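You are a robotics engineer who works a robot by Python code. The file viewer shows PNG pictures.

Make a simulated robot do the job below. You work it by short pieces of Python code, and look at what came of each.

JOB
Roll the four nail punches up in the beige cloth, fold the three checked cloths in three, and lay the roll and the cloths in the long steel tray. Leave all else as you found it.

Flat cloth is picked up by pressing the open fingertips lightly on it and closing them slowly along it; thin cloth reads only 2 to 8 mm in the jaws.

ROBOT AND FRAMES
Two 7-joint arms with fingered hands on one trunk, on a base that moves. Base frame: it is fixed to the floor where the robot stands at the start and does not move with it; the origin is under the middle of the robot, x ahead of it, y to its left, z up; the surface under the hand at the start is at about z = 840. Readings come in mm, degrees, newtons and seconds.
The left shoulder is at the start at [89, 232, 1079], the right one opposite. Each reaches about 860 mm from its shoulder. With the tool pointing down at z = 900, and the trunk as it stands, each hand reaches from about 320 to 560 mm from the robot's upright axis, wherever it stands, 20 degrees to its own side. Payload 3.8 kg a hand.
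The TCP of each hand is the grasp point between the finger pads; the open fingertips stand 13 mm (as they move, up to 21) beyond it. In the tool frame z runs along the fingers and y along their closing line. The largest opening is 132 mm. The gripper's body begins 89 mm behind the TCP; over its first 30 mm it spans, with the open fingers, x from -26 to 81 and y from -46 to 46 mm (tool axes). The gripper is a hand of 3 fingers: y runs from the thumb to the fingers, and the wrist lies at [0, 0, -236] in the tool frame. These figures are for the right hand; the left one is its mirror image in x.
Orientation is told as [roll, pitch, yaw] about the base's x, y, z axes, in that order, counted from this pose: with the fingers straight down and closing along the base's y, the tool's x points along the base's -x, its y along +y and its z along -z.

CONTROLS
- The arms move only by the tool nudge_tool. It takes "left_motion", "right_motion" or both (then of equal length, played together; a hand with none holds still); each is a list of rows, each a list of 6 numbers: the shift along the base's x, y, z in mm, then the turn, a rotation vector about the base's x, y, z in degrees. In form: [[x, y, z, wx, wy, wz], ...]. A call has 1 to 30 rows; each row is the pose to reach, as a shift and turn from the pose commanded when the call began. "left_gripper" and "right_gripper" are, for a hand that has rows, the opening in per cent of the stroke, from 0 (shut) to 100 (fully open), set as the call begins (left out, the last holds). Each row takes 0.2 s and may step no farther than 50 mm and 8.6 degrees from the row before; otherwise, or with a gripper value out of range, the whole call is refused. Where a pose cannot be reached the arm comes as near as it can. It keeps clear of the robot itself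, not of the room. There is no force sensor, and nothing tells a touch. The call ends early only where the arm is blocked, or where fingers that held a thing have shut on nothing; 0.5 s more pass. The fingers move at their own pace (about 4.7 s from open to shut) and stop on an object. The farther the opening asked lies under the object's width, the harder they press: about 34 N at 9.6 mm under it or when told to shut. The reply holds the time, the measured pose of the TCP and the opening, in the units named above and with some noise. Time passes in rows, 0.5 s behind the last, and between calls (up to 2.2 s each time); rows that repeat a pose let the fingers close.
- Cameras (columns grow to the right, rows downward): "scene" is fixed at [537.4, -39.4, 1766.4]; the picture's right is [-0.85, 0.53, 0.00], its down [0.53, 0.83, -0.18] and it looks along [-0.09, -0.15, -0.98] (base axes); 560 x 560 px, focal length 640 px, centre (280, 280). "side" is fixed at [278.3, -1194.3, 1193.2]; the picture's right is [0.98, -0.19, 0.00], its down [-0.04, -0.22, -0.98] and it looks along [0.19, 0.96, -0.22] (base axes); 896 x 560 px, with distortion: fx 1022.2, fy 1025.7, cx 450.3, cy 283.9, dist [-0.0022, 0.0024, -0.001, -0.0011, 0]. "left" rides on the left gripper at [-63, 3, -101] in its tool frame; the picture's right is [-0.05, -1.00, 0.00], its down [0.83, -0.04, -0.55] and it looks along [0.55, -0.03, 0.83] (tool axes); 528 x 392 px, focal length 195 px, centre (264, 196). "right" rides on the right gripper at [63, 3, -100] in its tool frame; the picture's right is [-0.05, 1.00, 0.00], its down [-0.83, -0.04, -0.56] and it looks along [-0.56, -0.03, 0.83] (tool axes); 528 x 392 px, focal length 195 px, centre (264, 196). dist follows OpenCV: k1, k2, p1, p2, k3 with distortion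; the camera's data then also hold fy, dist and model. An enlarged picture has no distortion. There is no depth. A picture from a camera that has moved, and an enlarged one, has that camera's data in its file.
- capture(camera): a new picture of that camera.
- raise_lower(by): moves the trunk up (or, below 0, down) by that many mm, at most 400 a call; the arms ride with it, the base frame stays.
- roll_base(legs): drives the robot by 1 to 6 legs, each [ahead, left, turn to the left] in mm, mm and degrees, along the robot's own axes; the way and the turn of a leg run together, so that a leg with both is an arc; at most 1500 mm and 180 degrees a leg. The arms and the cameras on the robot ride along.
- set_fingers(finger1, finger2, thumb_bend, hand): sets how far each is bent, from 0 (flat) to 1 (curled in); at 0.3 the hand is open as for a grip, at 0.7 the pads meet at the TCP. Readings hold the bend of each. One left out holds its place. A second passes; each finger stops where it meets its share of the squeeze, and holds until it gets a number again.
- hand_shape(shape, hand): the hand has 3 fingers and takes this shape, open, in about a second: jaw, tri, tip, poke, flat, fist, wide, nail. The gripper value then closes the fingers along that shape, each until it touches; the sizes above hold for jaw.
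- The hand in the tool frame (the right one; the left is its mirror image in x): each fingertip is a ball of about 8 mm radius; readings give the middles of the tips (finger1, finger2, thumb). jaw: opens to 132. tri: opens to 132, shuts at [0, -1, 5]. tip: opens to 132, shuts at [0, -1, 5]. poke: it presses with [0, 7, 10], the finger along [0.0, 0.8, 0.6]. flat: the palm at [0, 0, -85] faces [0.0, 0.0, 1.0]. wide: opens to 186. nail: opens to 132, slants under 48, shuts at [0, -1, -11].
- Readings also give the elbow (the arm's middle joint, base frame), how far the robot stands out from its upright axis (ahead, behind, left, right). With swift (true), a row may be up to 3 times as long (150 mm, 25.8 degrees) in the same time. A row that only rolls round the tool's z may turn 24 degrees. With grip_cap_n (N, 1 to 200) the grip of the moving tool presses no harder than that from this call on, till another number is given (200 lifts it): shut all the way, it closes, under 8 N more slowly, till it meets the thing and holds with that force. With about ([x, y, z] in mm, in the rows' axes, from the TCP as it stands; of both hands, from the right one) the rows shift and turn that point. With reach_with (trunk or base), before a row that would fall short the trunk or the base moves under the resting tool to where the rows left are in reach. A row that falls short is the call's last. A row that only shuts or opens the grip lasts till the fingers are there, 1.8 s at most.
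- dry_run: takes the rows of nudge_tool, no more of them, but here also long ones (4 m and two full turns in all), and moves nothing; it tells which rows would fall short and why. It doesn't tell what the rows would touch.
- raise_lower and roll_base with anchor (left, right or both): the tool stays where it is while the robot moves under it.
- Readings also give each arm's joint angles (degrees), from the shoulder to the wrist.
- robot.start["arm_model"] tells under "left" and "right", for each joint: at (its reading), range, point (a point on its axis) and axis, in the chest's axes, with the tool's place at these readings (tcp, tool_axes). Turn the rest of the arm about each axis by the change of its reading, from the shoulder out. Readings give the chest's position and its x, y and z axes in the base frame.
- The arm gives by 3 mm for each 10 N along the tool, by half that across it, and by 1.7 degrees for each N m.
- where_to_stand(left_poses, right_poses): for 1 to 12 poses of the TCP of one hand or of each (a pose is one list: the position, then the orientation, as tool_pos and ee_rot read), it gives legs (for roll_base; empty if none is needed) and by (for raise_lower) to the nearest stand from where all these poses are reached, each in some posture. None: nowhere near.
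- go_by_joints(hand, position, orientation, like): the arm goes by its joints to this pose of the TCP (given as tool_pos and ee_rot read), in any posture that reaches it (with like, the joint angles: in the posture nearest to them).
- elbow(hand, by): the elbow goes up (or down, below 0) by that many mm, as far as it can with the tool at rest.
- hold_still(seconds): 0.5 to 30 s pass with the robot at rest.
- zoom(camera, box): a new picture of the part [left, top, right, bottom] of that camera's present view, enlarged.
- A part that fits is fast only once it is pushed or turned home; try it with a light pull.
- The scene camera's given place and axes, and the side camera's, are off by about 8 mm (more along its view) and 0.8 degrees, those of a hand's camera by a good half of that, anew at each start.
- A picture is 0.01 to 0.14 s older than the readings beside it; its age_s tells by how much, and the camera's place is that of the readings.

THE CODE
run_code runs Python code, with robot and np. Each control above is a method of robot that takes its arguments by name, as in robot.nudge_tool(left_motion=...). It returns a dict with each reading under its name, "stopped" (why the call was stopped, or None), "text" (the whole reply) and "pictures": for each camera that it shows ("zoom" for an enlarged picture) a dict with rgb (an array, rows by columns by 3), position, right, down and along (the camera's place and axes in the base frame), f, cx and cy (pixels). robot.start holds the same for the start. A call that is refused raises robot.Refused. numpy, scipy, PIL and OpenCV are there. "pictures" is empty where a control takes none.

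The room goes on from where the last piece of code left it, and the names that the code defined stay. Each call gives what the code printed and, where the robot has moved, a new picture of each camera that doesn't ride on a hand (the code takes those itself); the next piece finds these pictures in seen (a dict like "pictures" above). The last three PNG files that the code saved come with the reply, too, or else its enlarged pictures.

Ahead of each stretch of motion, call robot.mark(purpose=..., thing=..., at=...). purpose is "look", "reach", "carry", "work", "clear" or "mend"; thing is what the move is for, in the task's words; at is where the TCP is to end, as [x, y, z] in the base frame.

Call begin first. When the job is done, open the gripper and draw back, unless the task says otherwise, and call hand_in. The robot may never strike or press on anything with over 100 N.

Request:
begin()

```text
The code runs in /workdir/runs/start0.
t: 0.0
left_tool_pos: [435.5, 71.6, 1044.3]
left_ee_rot: [-0.2, -0.5, 0.2]
left_opening: 131.9
left_shape: jaw
left_bend: [0.3, 0.3, 0.3]
left_fingertips: [[-11.6, 73.5, 4.0], [11.9, 74.0, 5.2], [-0.3, -75.5, 3.9]]
left_joint angles: [138.4, 58.1, -74.3, 103.7, -62.4, 98.5, -10.6]
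left_elbow: [353.1, 354.1, 1220.9]
right_tool_pos: [320.6, -302.7, 1082.4]
right_ee_rot: [-0.3, 0.5, 0.1]
right_opening: 131.9
right_shape: jaw
right_bend: [0.3, 0.3, 0.3]
right_fingertips: [[12.4, 73.9, 4.4], [-12.0, 73.7, 4.6], [0.0, -75.1, 3.8]]
right_joint angles: [45.6, 127.6, 16.7, 119.0, -41.9, 99.4, 135.7]
right_elbow: [106.1, -495.9, 1251.0]
trunk travel left (down, up): [-366.0, 116.0]
robot x, y, heading: [0.9, 0.3, -0.2]
stands out: [520.0, 280.0, 410.0, 580.0]
chest position: [43.4, -0.0, 1064.7]
chest axes: [[0.8856, 0.0, -0.4645], [0.0, 1.0, 0.0], [0.4645, 0.0, 0.8856]]
at 0 s; pictures: scene, side
```

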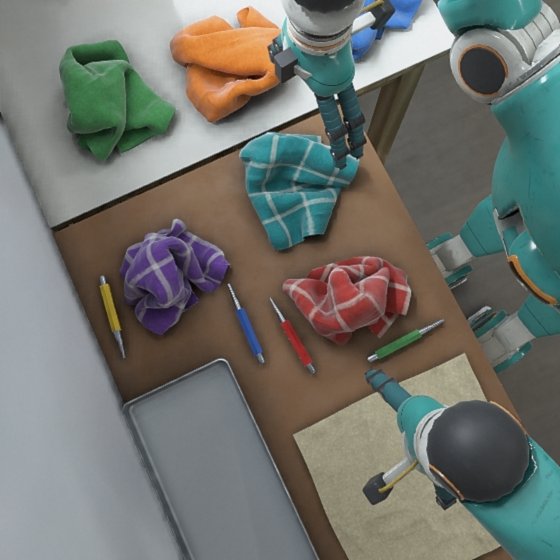

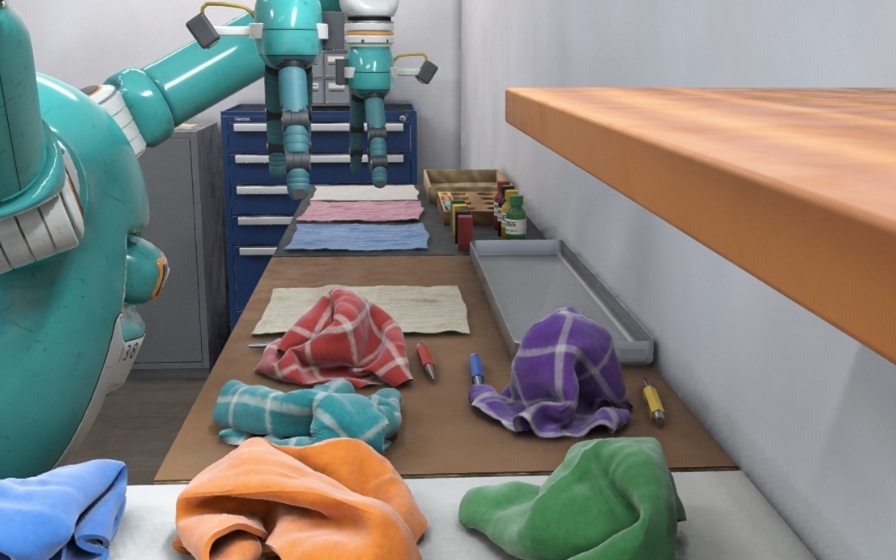

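```python
print(robot.start.keys())
for k,v in robot.start['pictures'].items():
    print(k, {a:b for a,b in v.items() if a!='rgb'}, v['rgb'].shape)
print(robot.start['arm_model'])
from PIL import Image
r=robot.zoom(camera='scene', box=[80,110,360,390]); print(r['text'])
Image.fromarray(r['pictures']['zoom']['rgb']).save('z1.png')
r=robot.zoom(camera='scene', box=[220,180,500,460])
Image.fromarray(r['pictures']['zoom']['rgb']).save('z2.png')
r=robot.zoom(camera='side', box=[150,200,750,560])
Image.fromarray(r['pictures']['zoom']['rgb']).save('z3.png')
```

```text
dict_keys(['stopped', 'text', 't', 'left_tool_pos', 'left_ee_rot', 'left_opening', 'left_shape', 'left_bend', 'left_fingertips', 'left_joint angles', 'left_elbow', 'right_tool_pos', 'right_ee_rot', 'right_opening', 'right_shape', 'right_bend', 'right_fingertips', 'right_joint angles', 'right_elbow', 'trunk travel left (down, up)', 'robot x, y, heading', 'stands out', 'chest position', 'chest axes', 'pictures', 'arm_model'])
scene {'position': array([ 537.4,  -39.4, 1766.4]), 'right': array([-0.8451,  0.5346,  0.    ]), 'down': array([ 0.5263,  0.832 , -0.1754]), 'along': array([-0.0938, -0.1482, -0.9845]), 'f': 640.0, 'cx': 280.0, 'cy': 280.0, 'age_s': 0.105} (560, 560, 3)
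right {'position': array([ 259.4, -298.4, 1184.8]), 'right': array([ 0.05  ,  0.9988, -0.0034]), 'down': array([ 0.8356, -0.0399,  0.5479]), 'along': array([ 0.5471, -0.0302, -0.8365]), 'f': 194.8, 'cx': 264.0, 'cy': 196.0, 'age_s': 0.044} (392, 528, 3)
left {'position': array([ 497.4,   74.5, 1145.9]), 'right': array([ 0.055 , -0.9985,  0.0024]), 'down': array([-0.8351, -0.0447,  0.5482]), 'along': array([-0.5473, -0.0322, -0.8363]), 'f': 194.8, 'cx': 264.0, 'cy': 196.0, 'age_s': 0.053} (392, 528, 3)
side {'position': array([  278.3, -1194.3,  1193.2]), 'right': array([ 0.9817, -0.1903,  0.    ]), 'down': array([-0.0419, -0.216 , -0.9755]), 'along': array([ 0.1857,  0.9577, -0.2201]), 'f': 1022.2, 'cx': 450.3, 'cy': 283.9, 'fy': 1025.7, 'dist': array([-0.0022,  0.0024, -0.001 , -0.0011,  0.    ]), 'model': 'radial', 'age_s': 0.059} (560, 896, 3)
{'left': {'at': [138.4, 58.14, -74.35, 103.71, -62.36, 98.53, -10.65], 'range': [[-66.0, 170.0], [-23.0, 147.0], [-147.0, 147.0], [2.0, 144.0], [-164.0, 164.0], [-115.0, 115.0], [-172.0, 172.0]], 'point': [[20.0, 173.9, 0.0], [33.5, 232.4, 34.1], [82.0, 276.8, 105.0], [201.6, 354.2, 282.5], [226.4, 268.7, 327.5], [245.0, 72.3, 372.4], [271.0, 72.1, 323.9]], 'axis': [[0.0, -0.9553, -0.2955], [-0.7478, -0.1962, 0.6343], [-0.5015, -0.4592, -0.7332], [0.8374, -0.0448, -0.5447], [-0.0922, 0.9708, -0.2216], [0.8657, 0.1881, 0.4639], [-0.4729, 0.0034, 0.8811]], 'slides': [False, False, False, False, False, False, False], 'tcp': [356.8, 71.5, 164.1], 'tool_axes': [[-0.8811, -0.0034, -0.4729], [-0.0014, 1.0, -0.0046], [0.4729, -0.0034, -0.8811]]}, 'right': {'at': [45.56, 127.59, 16.74, 118.96, -41.89, 99.37, 135.68], 'range': [[-66.0, 170.0], [-23.0, 147.0], [-147.0, 147.0], [2.0, 144.0], [-164.0, 164.0], [-115.0, 115.0], [-172.0, 172.0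]], 'point': [[20.0, -173.9, 0.0], [34.6, -241.1, 5.8], [10.5, -320.7, 55.2], [-31.5, -496.1, 194.1], [20.1, -444.9, 262.3], [129.1, -301.5, 354.7], [154.3, -301.8, 305.8]], 'axis': [[0.0, -0.9553, 0.2955], [-0.7002, -0.211, -0.6821], [-0.2489, -0.8233, 0.5101], [-0.8425, 0.4438, 0.3052], [0.5385, 0.7083, 0.4565], [-0.6363, 0.6969, -0.3308], [0.4574, -0.0044, -0.8892]], 'slides': [False, False, False, False, False, False, False], 'tcp': [237.2, -302.6, 144.5], 'tool_axes': [[-0.8893, -0.0024, -0.4574], [-0.0001, 1.0, -0.005], [0.4574, -0.0044, -0.8892]]}}
2.00 times; it has an f, cx and cy of its own
at 0 s; pictures: z1.png, z2.png, z3.png
```

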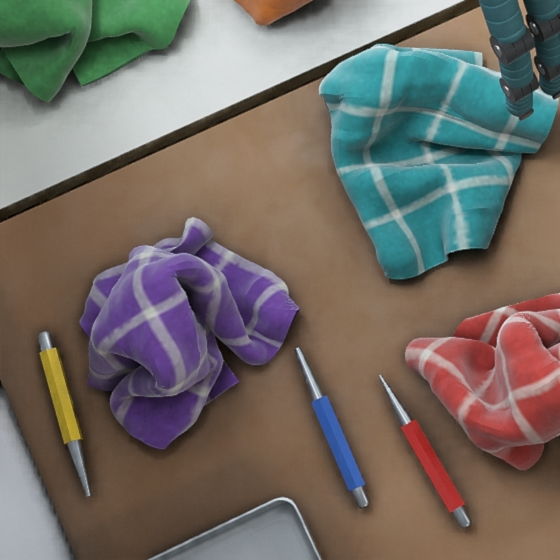

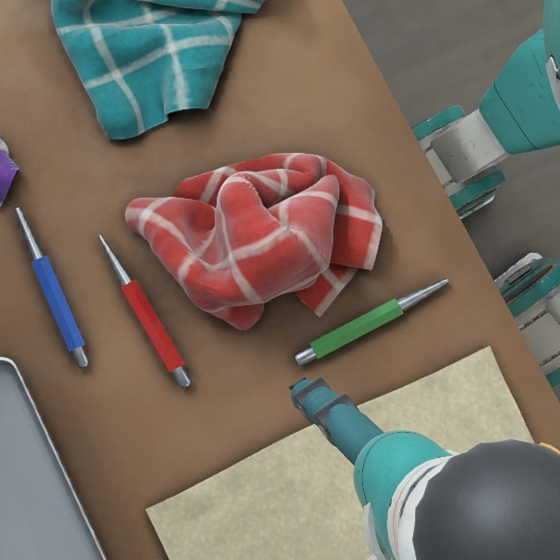

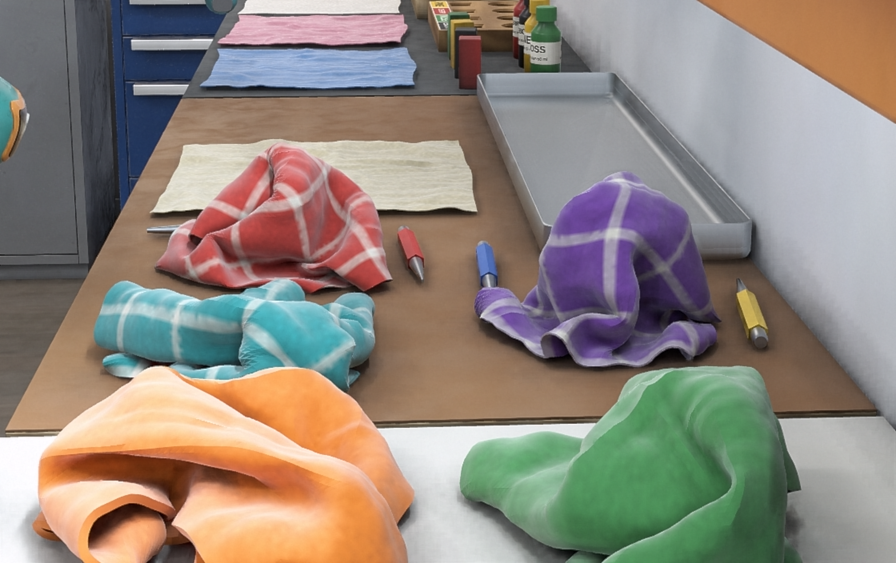

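```python
import cv2, numpy as np
from PIL import Image, ImageDraw
from scipy.spatial.transform import Rotation as Rot
np.set_printoptions(precision=1, suppress=True, linewidth=160)
def ray(p,u,v):
    fy=p.get('fy',p['f'])
    d=np.array(p['along'])+np.array(p['right'])*(u-p['cx'])/p['f']+np.array(p['down'])*(v-p['cy'])/fy
    return np.array(p['position'],float), d/np.linalg.norm(d)
def onz(p,u,v,z=840):
    o,d=ray(p,u,v); return o+d*(z-o[2])/d[2]
def proj(p,X):
    X=np.asarray(X,float)-np.array(p['position'])
    z=X@np.array(p['along'])
    return np.stack([p['cx']+p['f']*(X@np.array(p['right']))/z, p['cy']+p.get('fy',p['f'])*(X@np.array(p['down']))/z],-1)
def tri(*obs):
    A=np.zeros((3,3));b=np.zeros(3);rs=[]
    for p,u,v in obs:
        o,d=ray(p,u,v);M=np.eye(3)-np.outer(d,d);A+=M;b+=M@o;rs.append((o,M))
    X=np.linalg.solve(A,b)
    return X,[round(float(np.linalg.norm(M@(X-o))),1) for o,M in rs]
def ortho(p,xr,yr,z=840,s=1.0,grid=50,name=None):
    # picture: up = +x, left = +y
    H=int((xr[1]-xr[0])*s);W=int((yr[1]-yr[0])*s)
    xs=xr[1]-(np.arange(H)+.5)/s; ys=yr[1]-(np.arange(W)+.5)/s
    X=np.stack(list(np.meshgrid(xs,ys,indexing='ij'))+[np.full((H,W),z)],-1)
    uv=proj(p,X).astype(np.float32)
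    dep=(X-np.array(p['position']))@np.array(p['along'])
    uv[dep<=1]=-100
    im=cv2.remap(np.ascontiguousarray(p['rgb']),uv[...,0]-.5,uv[...,1]-.5,cv2.INTER_CUBIC)
    if grid:
        ov=im.copy()
        for x in range(int(np.ceil(xr[0]/grid))*grid,int(xr[1]),grid):
            r=int((xr[1]-x)*s);cv2.line(ov,(0,r),(W,r),(255,255,255),1)
        for y in range(int(np.ceil(yr[0]/grid))*grid,int(yr[1]),grid):
            c=int((yr[1]-y)*s);cv2.line(ov,(c,0),(c,H),(255,255,255),1)
        im=cv2.addWeighted(im,.75,ov,.25,0)
        for x in range(int(np.ceil(xr[0]/grid))*grid,int(xr[1]),grid):
            r=int((xr[1]-x)*s);cv2.putText(im,str(x),(2,r-2),0,.4,(255,255,0),1)
        for y in range(int(np.ceil(yr[0]/grid))*grid,int(yr[1]),grid):
            c=int((yr[1]-y)*s);cv2.putText(im,str(y),(c+2,12),0,.4,(255,255,0),1)
    if name: Image.fromarray(im).save(name)
    return im
S0=robot.start['pictures']
ortho(S0['scene'],(100,850),(-700,400),name='o1.png')
a=np.vstack([S0['left']['rgb'],S0['right']['rgb']])
Image.fromarray(a).resize((792,1176)).save('h.png')
ortho(S0['side'],(100,850),(-500,900),s=.8,name='o2.png')
```

```text
at 0 s; pictures: o1.png, h.png, o2.png
```

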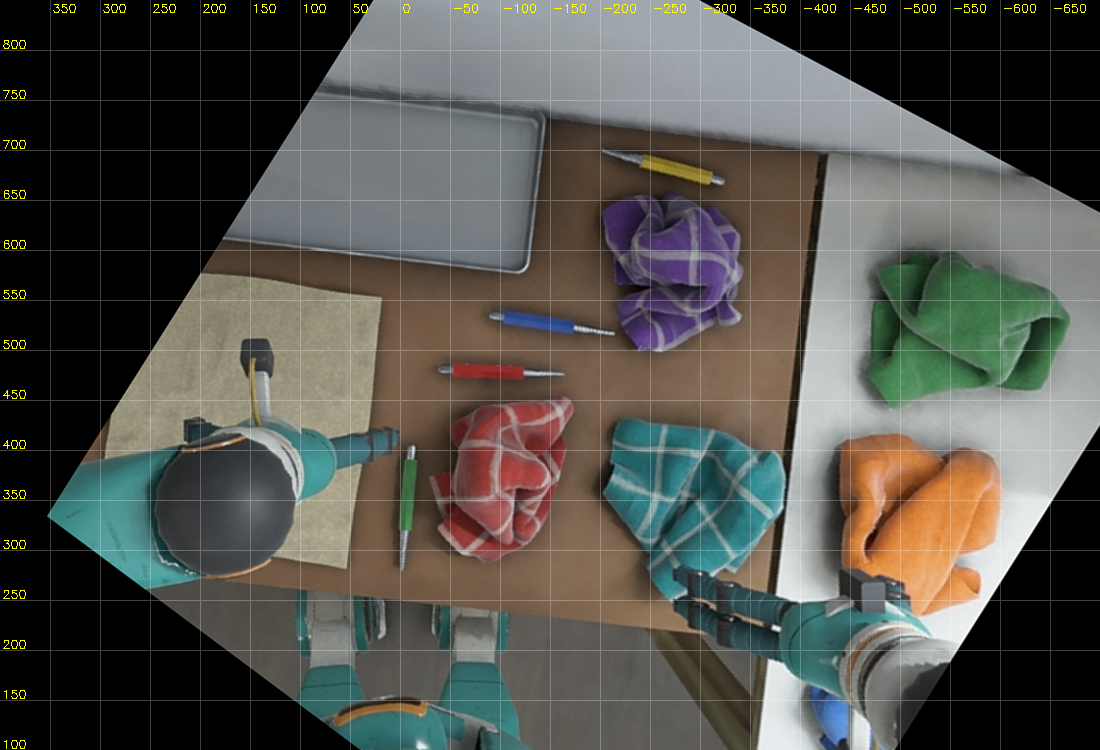

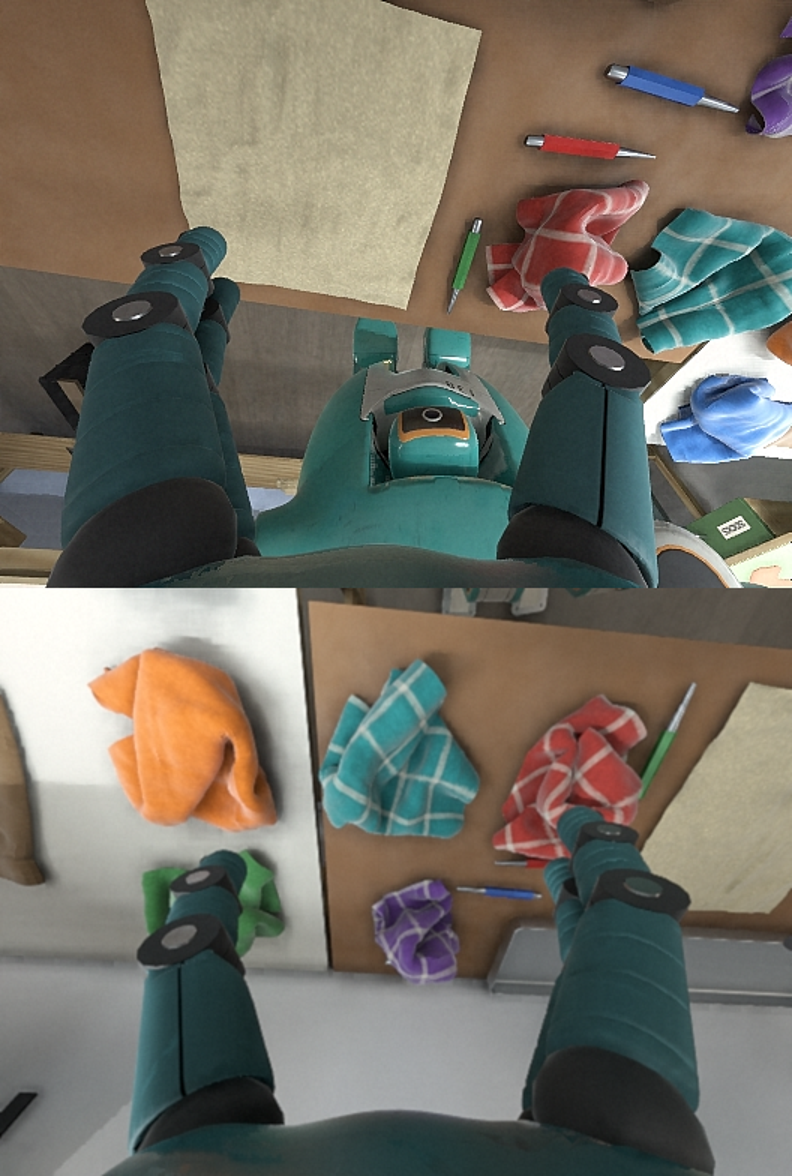

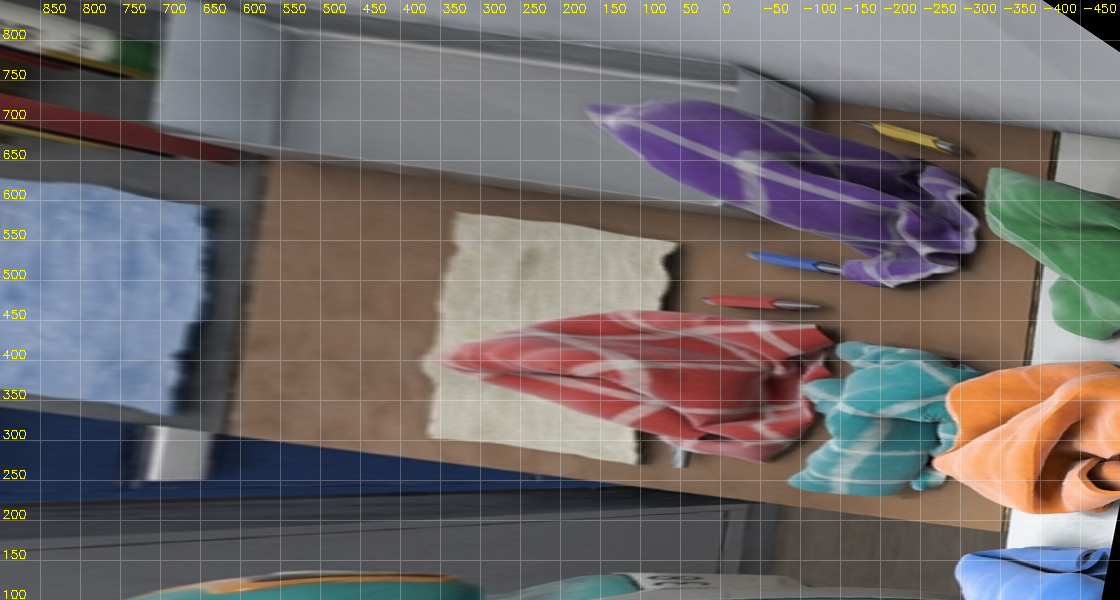

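```python
import time
def zoom(cam,box,name=None):
    p=robot.zoom(camera=cam,box=[int(b) for b in box])['pictures']['zoom']
    if name: Image.fromarray(p['rgb']).save(name)
    return p
def cap(cam,name=None):
    p=robot.capture(camera=cam)['pictures'][cam]
    if name: Image.fromarray(p['rgb']).save(name)
    return p
zl=zoom('left',[264,0,528,240],'z1.png'); print(zl['rgb'].shape,{a:b for a,b in zl.items() if a!='rgb'})
zr=zoom('right',[190,0,528,280],'z2.png'); print(zr['rgb'].shape)
zs=zoom('scene',[70,200,470,560],'z3.png'); print(zs['rgb'].shape)
```

```text
(392, 528, 3) {'position': array([ 497.4,   74.5, 1145.9]), 'right': array([ 0.1, -1. ,  0. ]), 'down': array([-0.8, -0. ,  0.5]), 'along': array([-0.5, -0. , -0.8]), 'f': 318.1, 'cx': 96.8, 'cy': 320.1, 'age_s': 0.053}
(392, 528, 3)
(560, 560, 3)
at 0 s; pictures: z1.png, z2.png, z3.png
```

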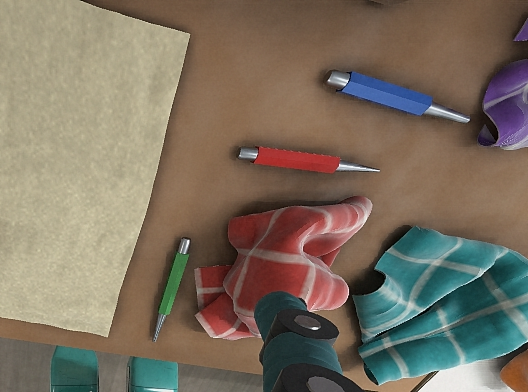

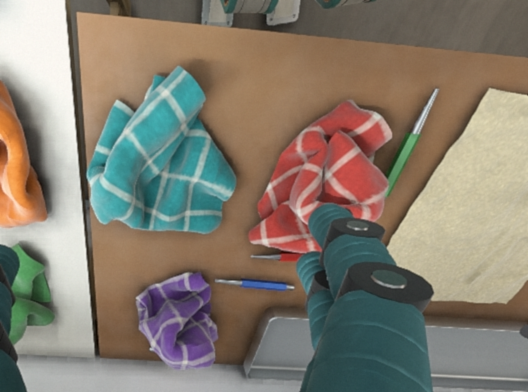

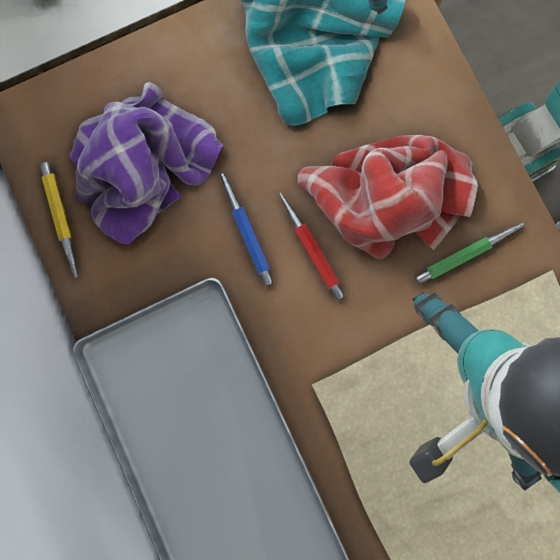

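```python
zd1=zoom('side',[400,300,720,500],'z1.png')
zd2=zoom('side',[230,180,680,460],'z2.png')
zd3=zoom('side',[130,290,450,490],'z3.png')
```

```text
at 0 s; pictures: z1.png, z2.png, z3.png
```

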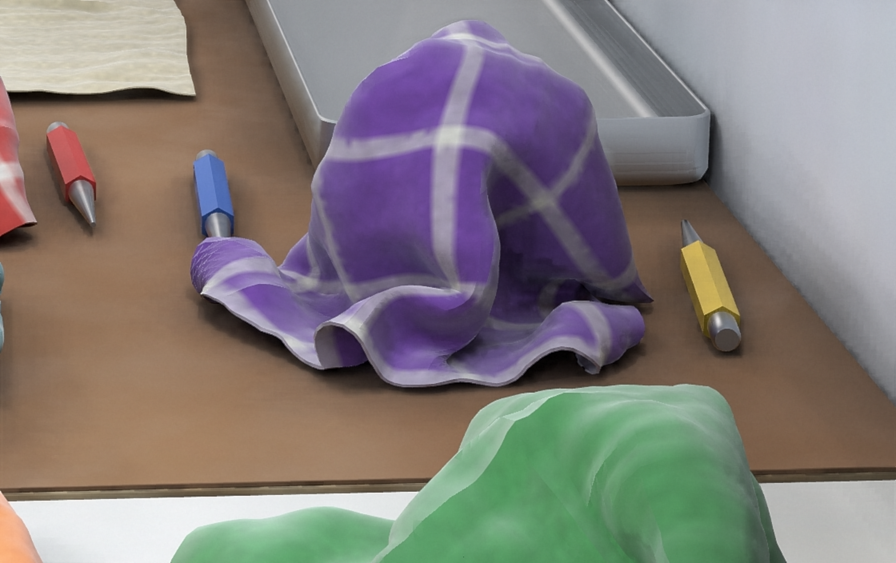

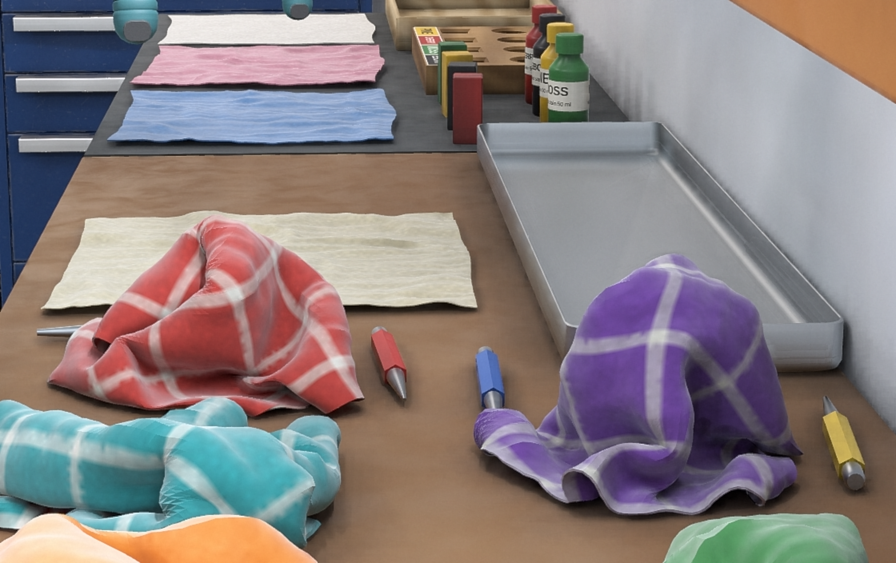

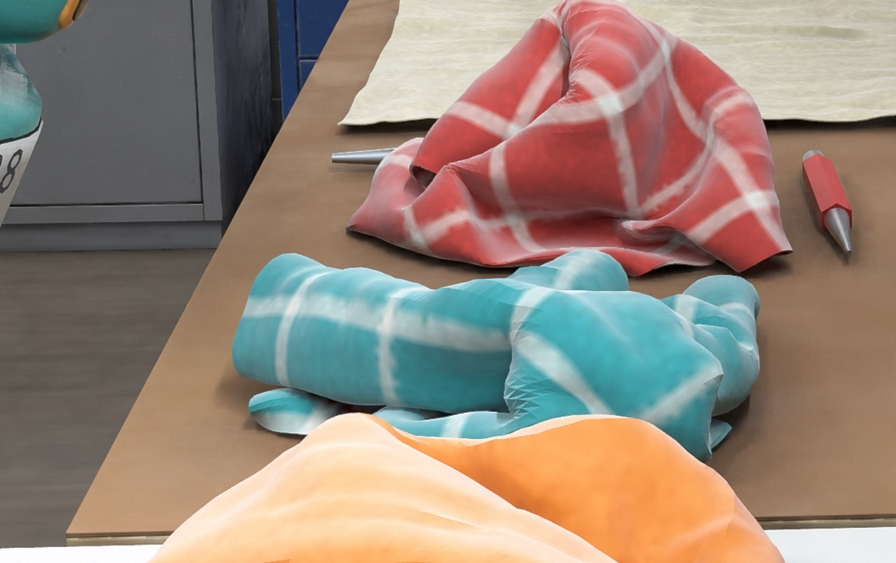

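```python
from scipy.optimize import least_squares
OBS={
'btip':[('scene',zs,222,174),('left',zl,470,121),('right',zr,215,281)],
'bbutt':[('scene',zs,268,285),('left',zl,327,78),('right',zr,294,288)],
'rtip':[('scene',zs,280,193),('left',zl,380,171),('right',zr,251,257),('side',zd3,849,254)],
'rbutt':[('scene',zs,340,298),('left',zl,238,152)],
'gtip':[('scene',zs,523,225),('left',zl,153,341),('right',zr,438,89),('side',zd3,332,158)],
'gbutt':[('scene',zs,417,279),('left',zl,186,238)],
'cFR':[('scene',zs,312,384),('left',zl,190,35),('side',zd2,477,307)],
'cNR':[('scene',zs,553,270),('left',zl,107,337),('right',zr,490,88),('side',zd3,338,124)],
'ytip':[('scene',zs,76,277),('side',zd1,685,221)],
'ybutt':[('scene',zs,44,163),('side',zd1,728,338)],
'bNR':[('right',zr,77,12),('side',zd3,66,535)],
'cNL':[('left',S0['left'],127,186),('side',zd2,85,218)],
}
del OBS['cNL']
def adj(p,c):
    R=Rot.from_rotvec(np.radians(c[3:6])).as_matrix()
    q=dict(p); q['position']=np.array(p['position'])+c[:3]
    for k in('right','down','along'): q[k]=R@np.array(p[k])
    return q
cams=['scene','side','left','right']; sig={'scene':(6,.6),'side':(6,.6),'left':(3.5,.4),'right':(3.5,.4)}
names=list(OBS)
X0=np.array([tri(*[(p,u,v) for _,p,u,v in OBS[n]])[0] for n in names])
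for n,x in zip(names,X0): print(n,x)
def res(w):
    C={c:w[6*i:6*i+6] for i,c in enumerate(cams)}; X=w[24:].reshape(-1,3); r=[]
    for c in cams: r+=list(C[c][:3]/sig[c][0])+list(C[c][3:]/sig[c][1])
    for n,x in zip(names,X):
        for c,p,u,v in OBS[n]: r+=list((proj(adj(p,C[c]),x)-[u,v])/1.0)
    d=dict(zip(names,X)); z0=d['bNR'][2]
    for n in('btip','bbutt','rtip','rbutt','gtip','gbutt','ytip','ybutt'): r.append((d[n][2]-z0-6.5)/1)
    for n in('cFR','cNR'): r.append((d[n][2]-z0-2)/1.5)
    return np.array(r)
s=least_squares(res,np.r_[np.zeros(24),X0.ravel()])
print(s.cost)
for i,c in enumerate(cams): print(c,np.round(s.x[6*i:6*i+6],2).tolist())
for n,x in zip(names,s.x[24:].reshape(-1,3)): print(n,x)
CAL={c:s.x[6*i:6*i+6] for i,c in enumerate(cams)}
```

```text
btip [ 509.6 -221.7  838.7]
bbutt [530.8 -96.4 834.8]
rtip [ 466.  -169.1  846.8]
rbutt [479.9 -39.4 862.5]
gtip [272.4  -4.5 846.4]
gbutt [406.4 -13.5 861.5]
cFR [545.   14.8 852. ]
cNR [274.2  50.1 845.7]
ytip [ 691.8 -198.5  851.4]
ybutt [ 660.9 -318.5  849.4]
bNR [ 189.7 -370.4  847.2]
12.501975547861914
scene [-3.8, 0.01, 2.42, -0.48, 0.29, -0.85]
side [5.27, -2.31, -1.29, -0.49, 0.05, -0.06]
left [-1.9, -1.41, -2.68, 0.33, 0.17, 0.04]
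right [1.4, 2.2, 2.3, 0.15, -0.3, -0.16]
btip [ 505.1 -222.1  843.7]
bbutt [525.8 -97.5 842.8]
rtip [ 465.2 -172.   842.6]
rbutt [473.  -45.8 843.1]
gtip [271.9  -4.9 842.6]
gbutt [396.8 -18.4 842.9]
cFR [544.2   9.8 839.4]
cNR [274.3  50.1 841.7]
ytip [ 688.3 -212.4  843.5]
ybutt [ 655.9 -333.7  843.5]
bNR [ 192.5 -369.5  836.8]
at 0 s; pictures: none, as the robot has not moved
```

```python
ZT=838.
def C(p,cam): return adj(p,CAL[cam])
sc=C(S0['scene'],'scene'); sd=C(zd2,'side')
print('tray rim near-right',tri((C(zs,'scene'),214,279),(sd,566,326)))
print('tray rim far-right',tri((C(zs,'scene'),76,345),(sd,843,321)))
for uv in[(477,124),(662,122)]: print('tray left rim',onz(sd,*uv,z=866))
for uv in[(85,218),(453,212),(477,307),(43,308)]: print('beige',onz(sd,*uv,z=840))
for uv in[(85,156),(477,153)]: print('bench end',onz(sd,*uv,z=838))
L0=C(S0['left'],'left')
for uv in[(97,0),(110,90),(121,150),(271,206),(320,21),(255,0)]: print('beige L',onz(L0,*uv,z=840))
s0=C(S0['side'],'side')
# shelf: far end corner; wall line
print(ray(s0,506,88),ray(s0,506,122),ray(s0,896,190),ray(s0,896,365))
a=ortho(sc,(150,800),(-450,400),z=ZT+4,s=1.3,name='o1.png')
b=ortho(L0,(150,800),(-450,400),z=ZT+4,s=1.3,name='o2.png')
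```

```text
tray rim near-right (array([ 567.5, -130.2,  866.4]), [2.3, 2.3])
tray rim far-right (array([ 720.1, -151.1,  866.4]), [1.7, 1.7])
tray left rim [643.6 474.8 866. ]
tray left rim [801.7 453.9 866. ]
beige [307.7 298.1 840. ]
beige [580.4 265.6 840. ]
beige [543.6   7.6 840. ]
beige [275.6  56.8 840. ]
bench end [313.7 538.3 838. ]
bench end [646.5 487.7 838. ]
beige L [548.3 265.  840. ]
beige L [457.9 284.2 840. ]
beige L [371.4 298.9 840. ]
beige L [273.6  48.2 840. ]
beige L [544.5  11.3 840. ]
beige L [558.   87.7 840. ]
(array([  283.6, -1196.6,  1191.9]), array([ 0.2,  1. , -0. ])) (array([  283.6, -1196.6,  1191.9]), array([ 0.2,  1. , -0.1])) (array([  283.6, -1196.6,  1191.9]), array([ 0.6,  0.8, -0.1])) (array([  283.6, -1196.6,  1191.9]), array([ 0.6,  0.8, -0.3]))
at 0 s; pictures: o1.png, o2.png
```

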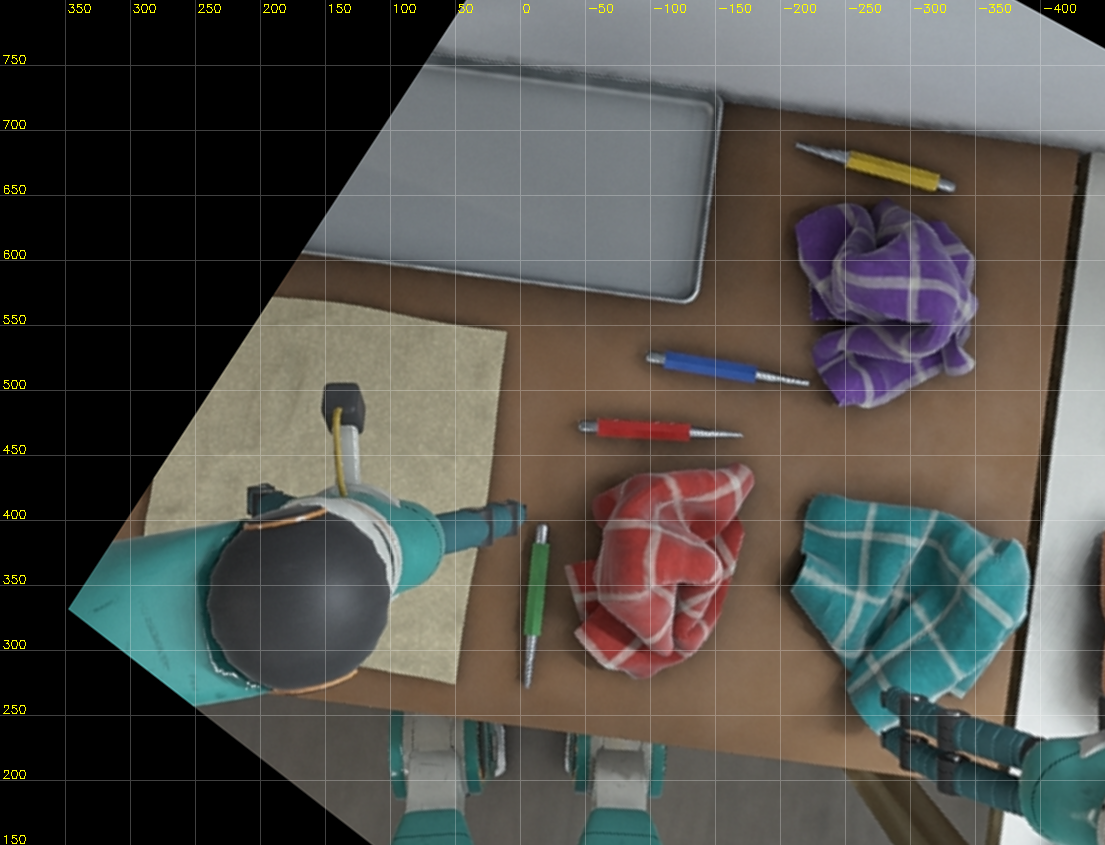

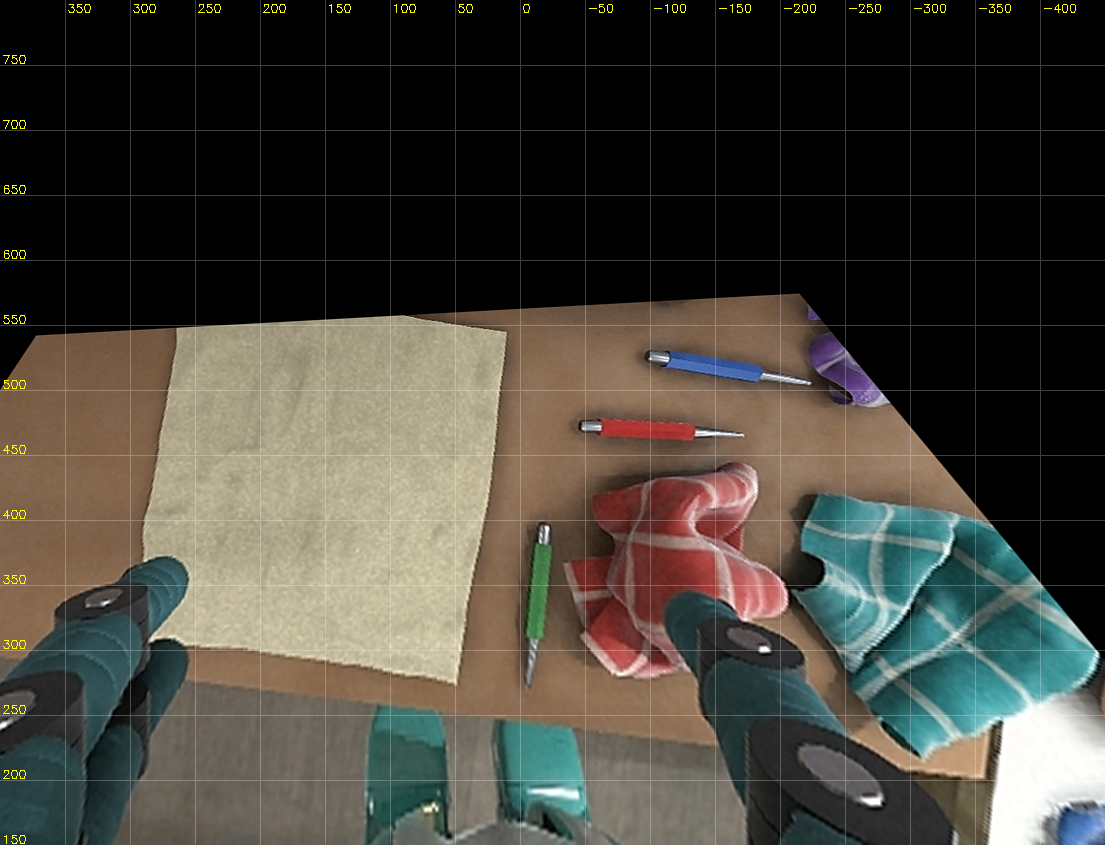

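```python
TH=np.radians(-7.3)
RB=Rot.from_euler('z',TH).as_matrix()   # bench -> base
def B(a,b,z): return RB@np.array([a,b,z],float)
def toB(X): return np.asarray(X,float)@RB
R0=np.diag([-1.,1,-1])
def Rof(rpy): return Rot.from_euler('xyz',rpy,degrees=True).as_matrix()@R0
def rpyof(R): return Rot.from_matrix(R@R0.T).as_euler('xyz',degrees=True)
def RV(v): return Rot.from_rotvec(np.radians(np.asarray(v,float))).as_matrix()
def ori(yaw,ta=0,tb=0):
    """bench-frame orientation: yaw about z, then lean the wrist by ta toward +a and tb toward +b"""
    return RB@RV([-tb,ta,0])@RV([0,0,yaw])@R0
ST=dict(robot.start)
AM=robot.start['arm_model']
def chest(st=None):
    st=st or ST
    return np.array(st['chest position']),np.array(st['chest axes']).T
def fk(h,q,st=None,full=False):
    m=AM[h];R=np.eye(3);t=np.zeros(3);pts=[];axs=[]
    for i in range(7):
        p=np.array(m['point'][i]);ax=np.array(m['axis'][i]);ax=ax/np.linalg.norm(ax)
        pts.append(R@p+t);axs.append(R@ax)
        Ri=Rot.from_rotvec(ax*np.radians(q[i]-m['at'][i])).as_matrix()
        t=t+R@(p-Ri@p);R=R@Ri
    c,Rc=chest(st)
    P=c+Rc@(R@np.array(m['tcp'])+t);Rt=Rc@R@np.array(m['tool_axes']).T
    if full: return P,Rt,[c+Rc@p for p in pts],[Rc@a for a in axs]
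    return P,Rt
for h in('left','right'):
    P,Rt,pts,_=fk(h,ST[h+'_joint angles'],full=True);print(h,P,rpyof(Rt),ST[h+'_tool_pos'],ST[h+'_ee_rot'],pts[3],ST[h+'_elbow'],pts[5])
for nm,X in dict(red=(469,-95,845),blue=(519,-145,845),green=(351,-13,845),yellow=(668,-287,845)).items(): print(nm,toB(X))
for yaw in(90,-90):
    print(yaw,robot.where_to_stand(right_poses=[list(B(700,-200,845))+list(rpyof(ori(yaw,-20)))])['text'])
    print(yaw,robot.where_to_stand(right_poses=[list(B(700,-200,845))+list(rpyof(ori(yaw,-20))),list(B(330,210,845))+list(rpyof(ori(yaw,0)))])['text'])
```

```text
left [ 435.7   71.  1044.5] [-0.2 -0.6  0.2] [435.5, 71.6, 1044.3] [-0.2, -0.5, 0.2] [ 353.2  354.  1221.3] [353.1, 354.1, 1220.9] [ 433.2   72.1 1280.9]
right [ 320.4 -302.7 1082.4] [-0.3  0.5  0.1] [320.6, -302.7, 1082.4] [-0.3, 0.5, 0.1] [ 105.6 -496.1 1251.3] [106.1, -495.9, 1251.0] [ 322.4 -301.4 1318.7]
red [477.3 -34.6 845. ]
blue [533.2 -77.9 845. ]
green [349.8  31.7 845. ]
yellow [ 699.1 -199.8  845. ]
90 legs: [[75.0, 0.0, 0.0]]
by: 0.0
90 legs: [[75.0, 0.0, 0.0]]
by: 0.0
-90 legs: [[75.0, 0.0, 0.0]]
by: 0.0
-90 legs: [[75.0, 0.0, 0.0]]
by: 0.0
at 0 s; pictures: scene, side
```

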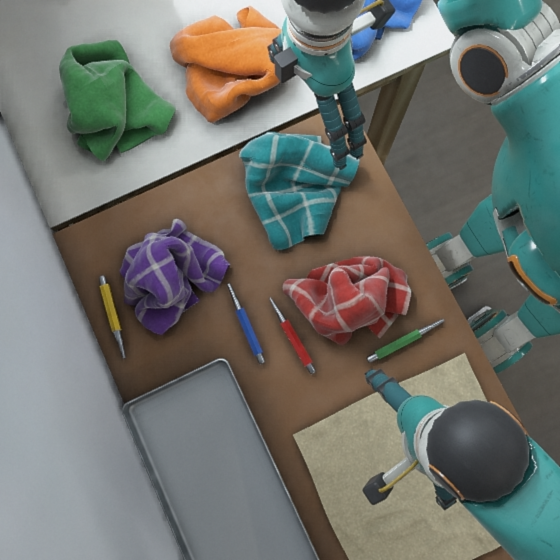

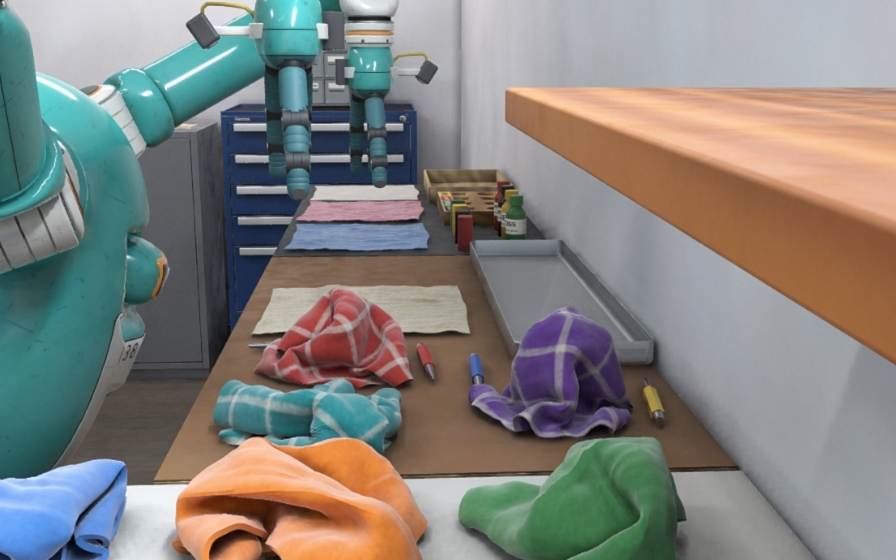

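```python
def ik(h,P,R,q0,st=None,it=60,center=0.02):
    rg=np.array(AM[h]['range']);q=np.array(q0,float);mid=rg.mean(1);half=(rg[:,1]-rg[:,0])/2
    for k in range(it):
        p,Rt,pts,axs=fk(h,q,st,True)
        e=np.r_[P-p,200*Rot.from_matrix(R@Rt.T).as_rotvec()]
        J=np.array([np.r_[np.cross(a,p-o),200*a] for o,a in zip(pts,axs)]).T
        x=(q-mid)/half
        W=np.diag(1/(1+8*np.abs(x)**8))
        Ji=W@J.T@np.linalg.inv(J@W@J.T+100*np.eye(6))
        dq=Ji@e+(np.eye(7)-Ji@J)@(-center*10*x**5)*(k<it-10)
        dq=np.degrees(dq);dq*=min(1,15/max(1e-9,np.abs(dq).max()))
        q=np.clip(q+dq,rg[:,0]+2,rg[:,1]-2)
    p,Rt=fk(h,q,st)
    return q,np.linalg.norm(P-p),np.degrees(Rot.from_matrix(R@Rt.T).magnitude())
def chk(h,P,R,st=None):
    best=None
    for d7 in(0,-150,150):
        q0=np.array((st or ST)[h+'_joint angles']);q0[6]=d7
        q,ep,er=ik(h,P,R,q0,st,it=40)
        if best is None or ep+er*3<best[1]+best[2]*3-.5: best=(q,ep,er)
        if ep<1 and er<.5: break
    return best
t=time.time()
for h in('left','right'):
  for yaw in(90,-90):
    for a in(320,420,500):
        print(h,yaw,a,[ (ta,'ok' if (r:=chk(h,B(a,210,850),ori(yaw,ta)))[1]<2 and r[2]<1 else 'X', int(r[0][6])) for ta in(-60,-30,0,20,40,60)])
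print(time.time()-t)
for ta in(0,-10,-20,-30,-40,-50): print(ta,chk('right',B(699,-200,845),ori(90,ta)),chk('right',B(699,-200,845),ori(-90,ta)))
```

```text
left 90 320 [(-60, 'X', 170), (-30, 'X', 95), (0, 'ok', 82), (20, 'ok', 67), (40, 'ok', 53), (60, 'ok', 41)]
left 90 420 [(-60, 'X', 159), (-30, 'X', 89), (0, 'ok', 67), (20, 'ok', 52), (40, 'ok', 37), (60, 'X', 22)]
left 90 500 [(-60, 'X', 99), (-30, 'ok', 81), (0, 'ok', 56), (20, 'ok', 39), (40, 'ok', 20), (60, 'X', 10)]
left -90 320 [(-60, 'X', 7), (-30, 'X', -81), (0, 'ok', -97), (20, 'ok', -112), (40, 'ok', -124), (60, 'ok', -135)]
left -90 420 [(-60, 'X', -20), (-30, 'X', -88), (0, 'ok', -112), (20, 'ok', -126), (40, 'ok', -139), (60, 'X', -156)]
left -90 500 [(-60, 'X', -75), (-30, 'ok', -97), (0, 'ok', -123), (20, 'ok', -138), (40, 'ok', -156), (60, 'X', -167)]
right 90 320 [(-60, 'X', 170), (-30, 'X', 165), (0, 'X', 122), (20, 'X', 101), (40, 'X', 85), (60, 'X', 74)]
right 90 420 [(-60, 'X', 170), (-30, 'X', 143), (0, 'X', 107), (20, 'X', 88), (40, 'X', 75), (60, 'X', 68)]
right 90 500 [(-60, 'X', 167), (-30, 'X', 128), (0, 'X', 95), (20, 'X', 79), (40, 'X', 68), (60, 'X', 64)]
right -90 320 [(-60, 'X', 170), (-30, 'X', -14), (0, 'X', -57), (20, 'X', -78), (40, 'X', -94), (60, 'X', -105)]
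right -90 420 [(-60, 'X', 170), (-30, 'X', -36), (0, 'X', -72), (20, 'X', -91), (40, 'X', -104), (60, 'X', -111)]
right -90 500 [(-60, 'X', 166), (-30, 'X', -51), (0, 'X', -84), (20, 'X', -100), (40, 'X', -111), (60, 'X', -115)]
3.163431167602539
0 (array([-62.8, 145. ,  87.2,  47.8, -73.6,  82.8,  26.9]), np.float64(176.24967953975963), np.float64(17.259267298024525)) (array([ -62.9,  145. ,   87.4,   47.8,  -73.8,   82.9, -153.1]), np.float64(176.26221559107614), np.float64(17.247576016010495))
-10 (array([-62. , 145. ,  85.8,  60.4, -79.4,  72.2,  34.5]), np.float64(118.17518360803682), np.float64(11.315813734962527)) (array([ -62.1,  145. ,   85.9,   60.4,  -79.5,   72.3, -145.5]), np.float64(118.12201695109474), np.float64(11.303435147117739))
-20 (array([-60.1, 145. ,  81.5,  72.6, -87.2,  61.4,  44.5]), np.float64(64.47179603245131), np.float64(6.163779251344885)) (array([ -60.2,  145. ,   81.6,   72.6,  -87.3,   61.4, -135.6]), np.float64(64.35042815381061), np.float64(6.149737353052449))
-30 (array([-56.7, 145. ,  74.5,  83.8, -99.1,  51.4,  58.3]), np.float64(23.712695242042034), np.float64(2.3137914578854932)) (array([ -56.7,  145. ,   74.4,   83.8,  -99.1,   51.4, -121.7]), np.float64(23.639322609099853), np.float64(2.3076331181197447))
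-40 (array([ -52.6,  145. ,   65.8,   93.1, -117. ,   44.4,   77.6]), np.float64(3.757480361406841), np.float64(0.37948330054981927)) (array([-52.7, 145. ,  65.9,  93.1,  63. , -44.4,  77.5]), np.float64(3.426254314631175), np.float64(0.34575558266614825))
-50 (array([ -51.7,  144.8,   60.3,   99.9, -139.7,   44.2,   99.1]), np.float64(3.410605131648481e-13), np.float64(1.577162630874809e-14)) (array([ -51.5,  144.9,   60.1,  100. , -139.7,   44.1,  -80.8]), np.float64(1.7053025658242404e-13), np.float64(3.054873887768863e-14))
at 0 s; pictures: none, as the robot has not moved
```

```python
SEEDS=[[100,40,-50,80,-60,70,0],[60,20,0,80,0,-40,0],[130,60,-75,90,-60,90,0],[80,50,-80,80,-40,80,0],[100,40,-50,80,120,-70,0]]
def chk(h,P,R,st=None,seeds=SEEDS):
    best=None
    for s in seeds:
      for d7 in(0,-140,140):
        q0=np.array(s,float);q0[6]=d7
        q,ep,er=ik(h,P,R,q0,st,it=40)
        if best is None or ep+er*3<best[1]+best[2]*3-.5: best=(q,ep,er)
        if ep<1 and er<.5: return best
    return best
def f(r): return (np.round(r[0]).astype(int).tolist(),round(float(r[1]),1),round(float(r[2]),1))
for ta in(0,-10,-20,-30,-40): print(ta,f(chk('right',B(699,-200,845),ori(90,ta))))
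for h in('left','right'):
    for a in(320,420,500):
        print(h,a,[ (ta,'ok' if (r:=chk(h,B(a,210,850),ori(90,ta)))[1]<2 and r[2]<1 else 'X') for ta in(-60,-30,0,20,40,60)])
def pose(h):
    return np.array(ST[h+'_tool_pos'],float),Rof(ST[h+'_ee_rot'])
def rowto(h,P,R):
    p,r=pose(h); return list(P-p)+list(np.degrees(Rot.from_matrix(R@r.T).as_rotvec()))
for P,R in[(B(477,-35,900),ori(90)),(B(477,-35,900),ori(-90)),(B(533,-78,845),ori(-90)),(B(699,-200,845),ori(-90,-25))]:
    print(robot.dry_run(right_motion=[rowto('right',P,R)])['text'])
```

```text
0 ([116, 56, -89, 54, -76, 84, 29], 0.0, 0.0)
-10 ([112, 64, -83, 71, -88, 77, 40], 0.0, 0.0)
-20 ([108, 69, -79, 84, -99, 70, 50], 0.0, 0.0)
-30 ([104, 74, -78, 95, -112, 65, 60], 0.0, 0.0)
-40 ([101, 76, -78, 104, -127, 61, 72], 0.0, 0.0)
left 320 [(-60, 'X'), (-30, 'X'), (0, 'ok'), (20, 'ok'), (40, 'ok'), (60, 'ok')]
left 420 [(-60, 'X'), (-30, 'X'), (0, 'ok'), (20, 'ok'), (40, 'ok'), (60, 'X')]
left 500 [(-60, 'ok'), (-30, 'ok'), (0, 'ok'), (20, 'ok'), (40, 'ok'), (60, 'X')]
right 320 [(-60, 'ok'), (-30, 'ok'), (0, 'ok'), (20, 'ok'), (40, 'ok'), (60, 'ok')]
right 420 [(-60, 'ok'), (-30, 'ok'), (0, 'ok'), (20, 'ok'), (40, 'ok'), (60, 'X')]
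right 500 [(-60, 'ok'), (-30, 'ok'), (0, 'ok'), (20, 'X'), (40, 'X'), (60, 'X')]
right hand would fall short: row 1 (row 1: joint 2 at its end (1 is at the shoulder); short by 78.0 mm and 21.0 degrees; another posture of the arm reaches the last pose; with reach_with the robot looks for a place from which the rows are in reach)
right fingertips at the last pose, as now bent (base frame): [[394.0, -98.0, 895.0], [397.0, -74.0, 895.0], [543.0, -105.0, 896.0]]
right hand would fall short: row 1 (row 1: joint 2, 7 at its end (1 is at the shoulder); short by 189.0 mm and 59.0 degrees; another posture of the arm reaches the last pose; with reach_with the robot looks for a place from which the rows are in reach)
right fingertips at the last pose, as now bent (base frame): [[544.0, -93.0, 895.0], [541.0, -116.0, 895.0], [394.0, -86.0, 896.0]]
right hand would fall short: row 1 (row 1: joint 2, 7 at its end (1 is at the shoulder); short by 198.0 mm and 56.0 degrees; another posture of the arm reaches the last pose; with reach_with the robot looks for a place from which the rows are in reach)
right fingertips at the last pose, as now bent (base frame): [[594.0, -142.0, 840.0], [591.0, -166.0, 840.0], [444.0, -135.0, 841.0]]
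right hand would fall short: row 1 (row 1: joint 2, 7 at its end (1 is at the shoulder); short by 181.0 mm and 44.0 degrees; another posture of the arm reaches the last pose; with reach_with the robot looks for a place from which the rows are in reach)
right fingertips at the last pose, as now bent (base frame): [[738.0, -284.0, 872.0], [735.0, -308.0, 872.0], [602.0, -279.0, 810.0]]
at 0 s; pictures: scene, side
```

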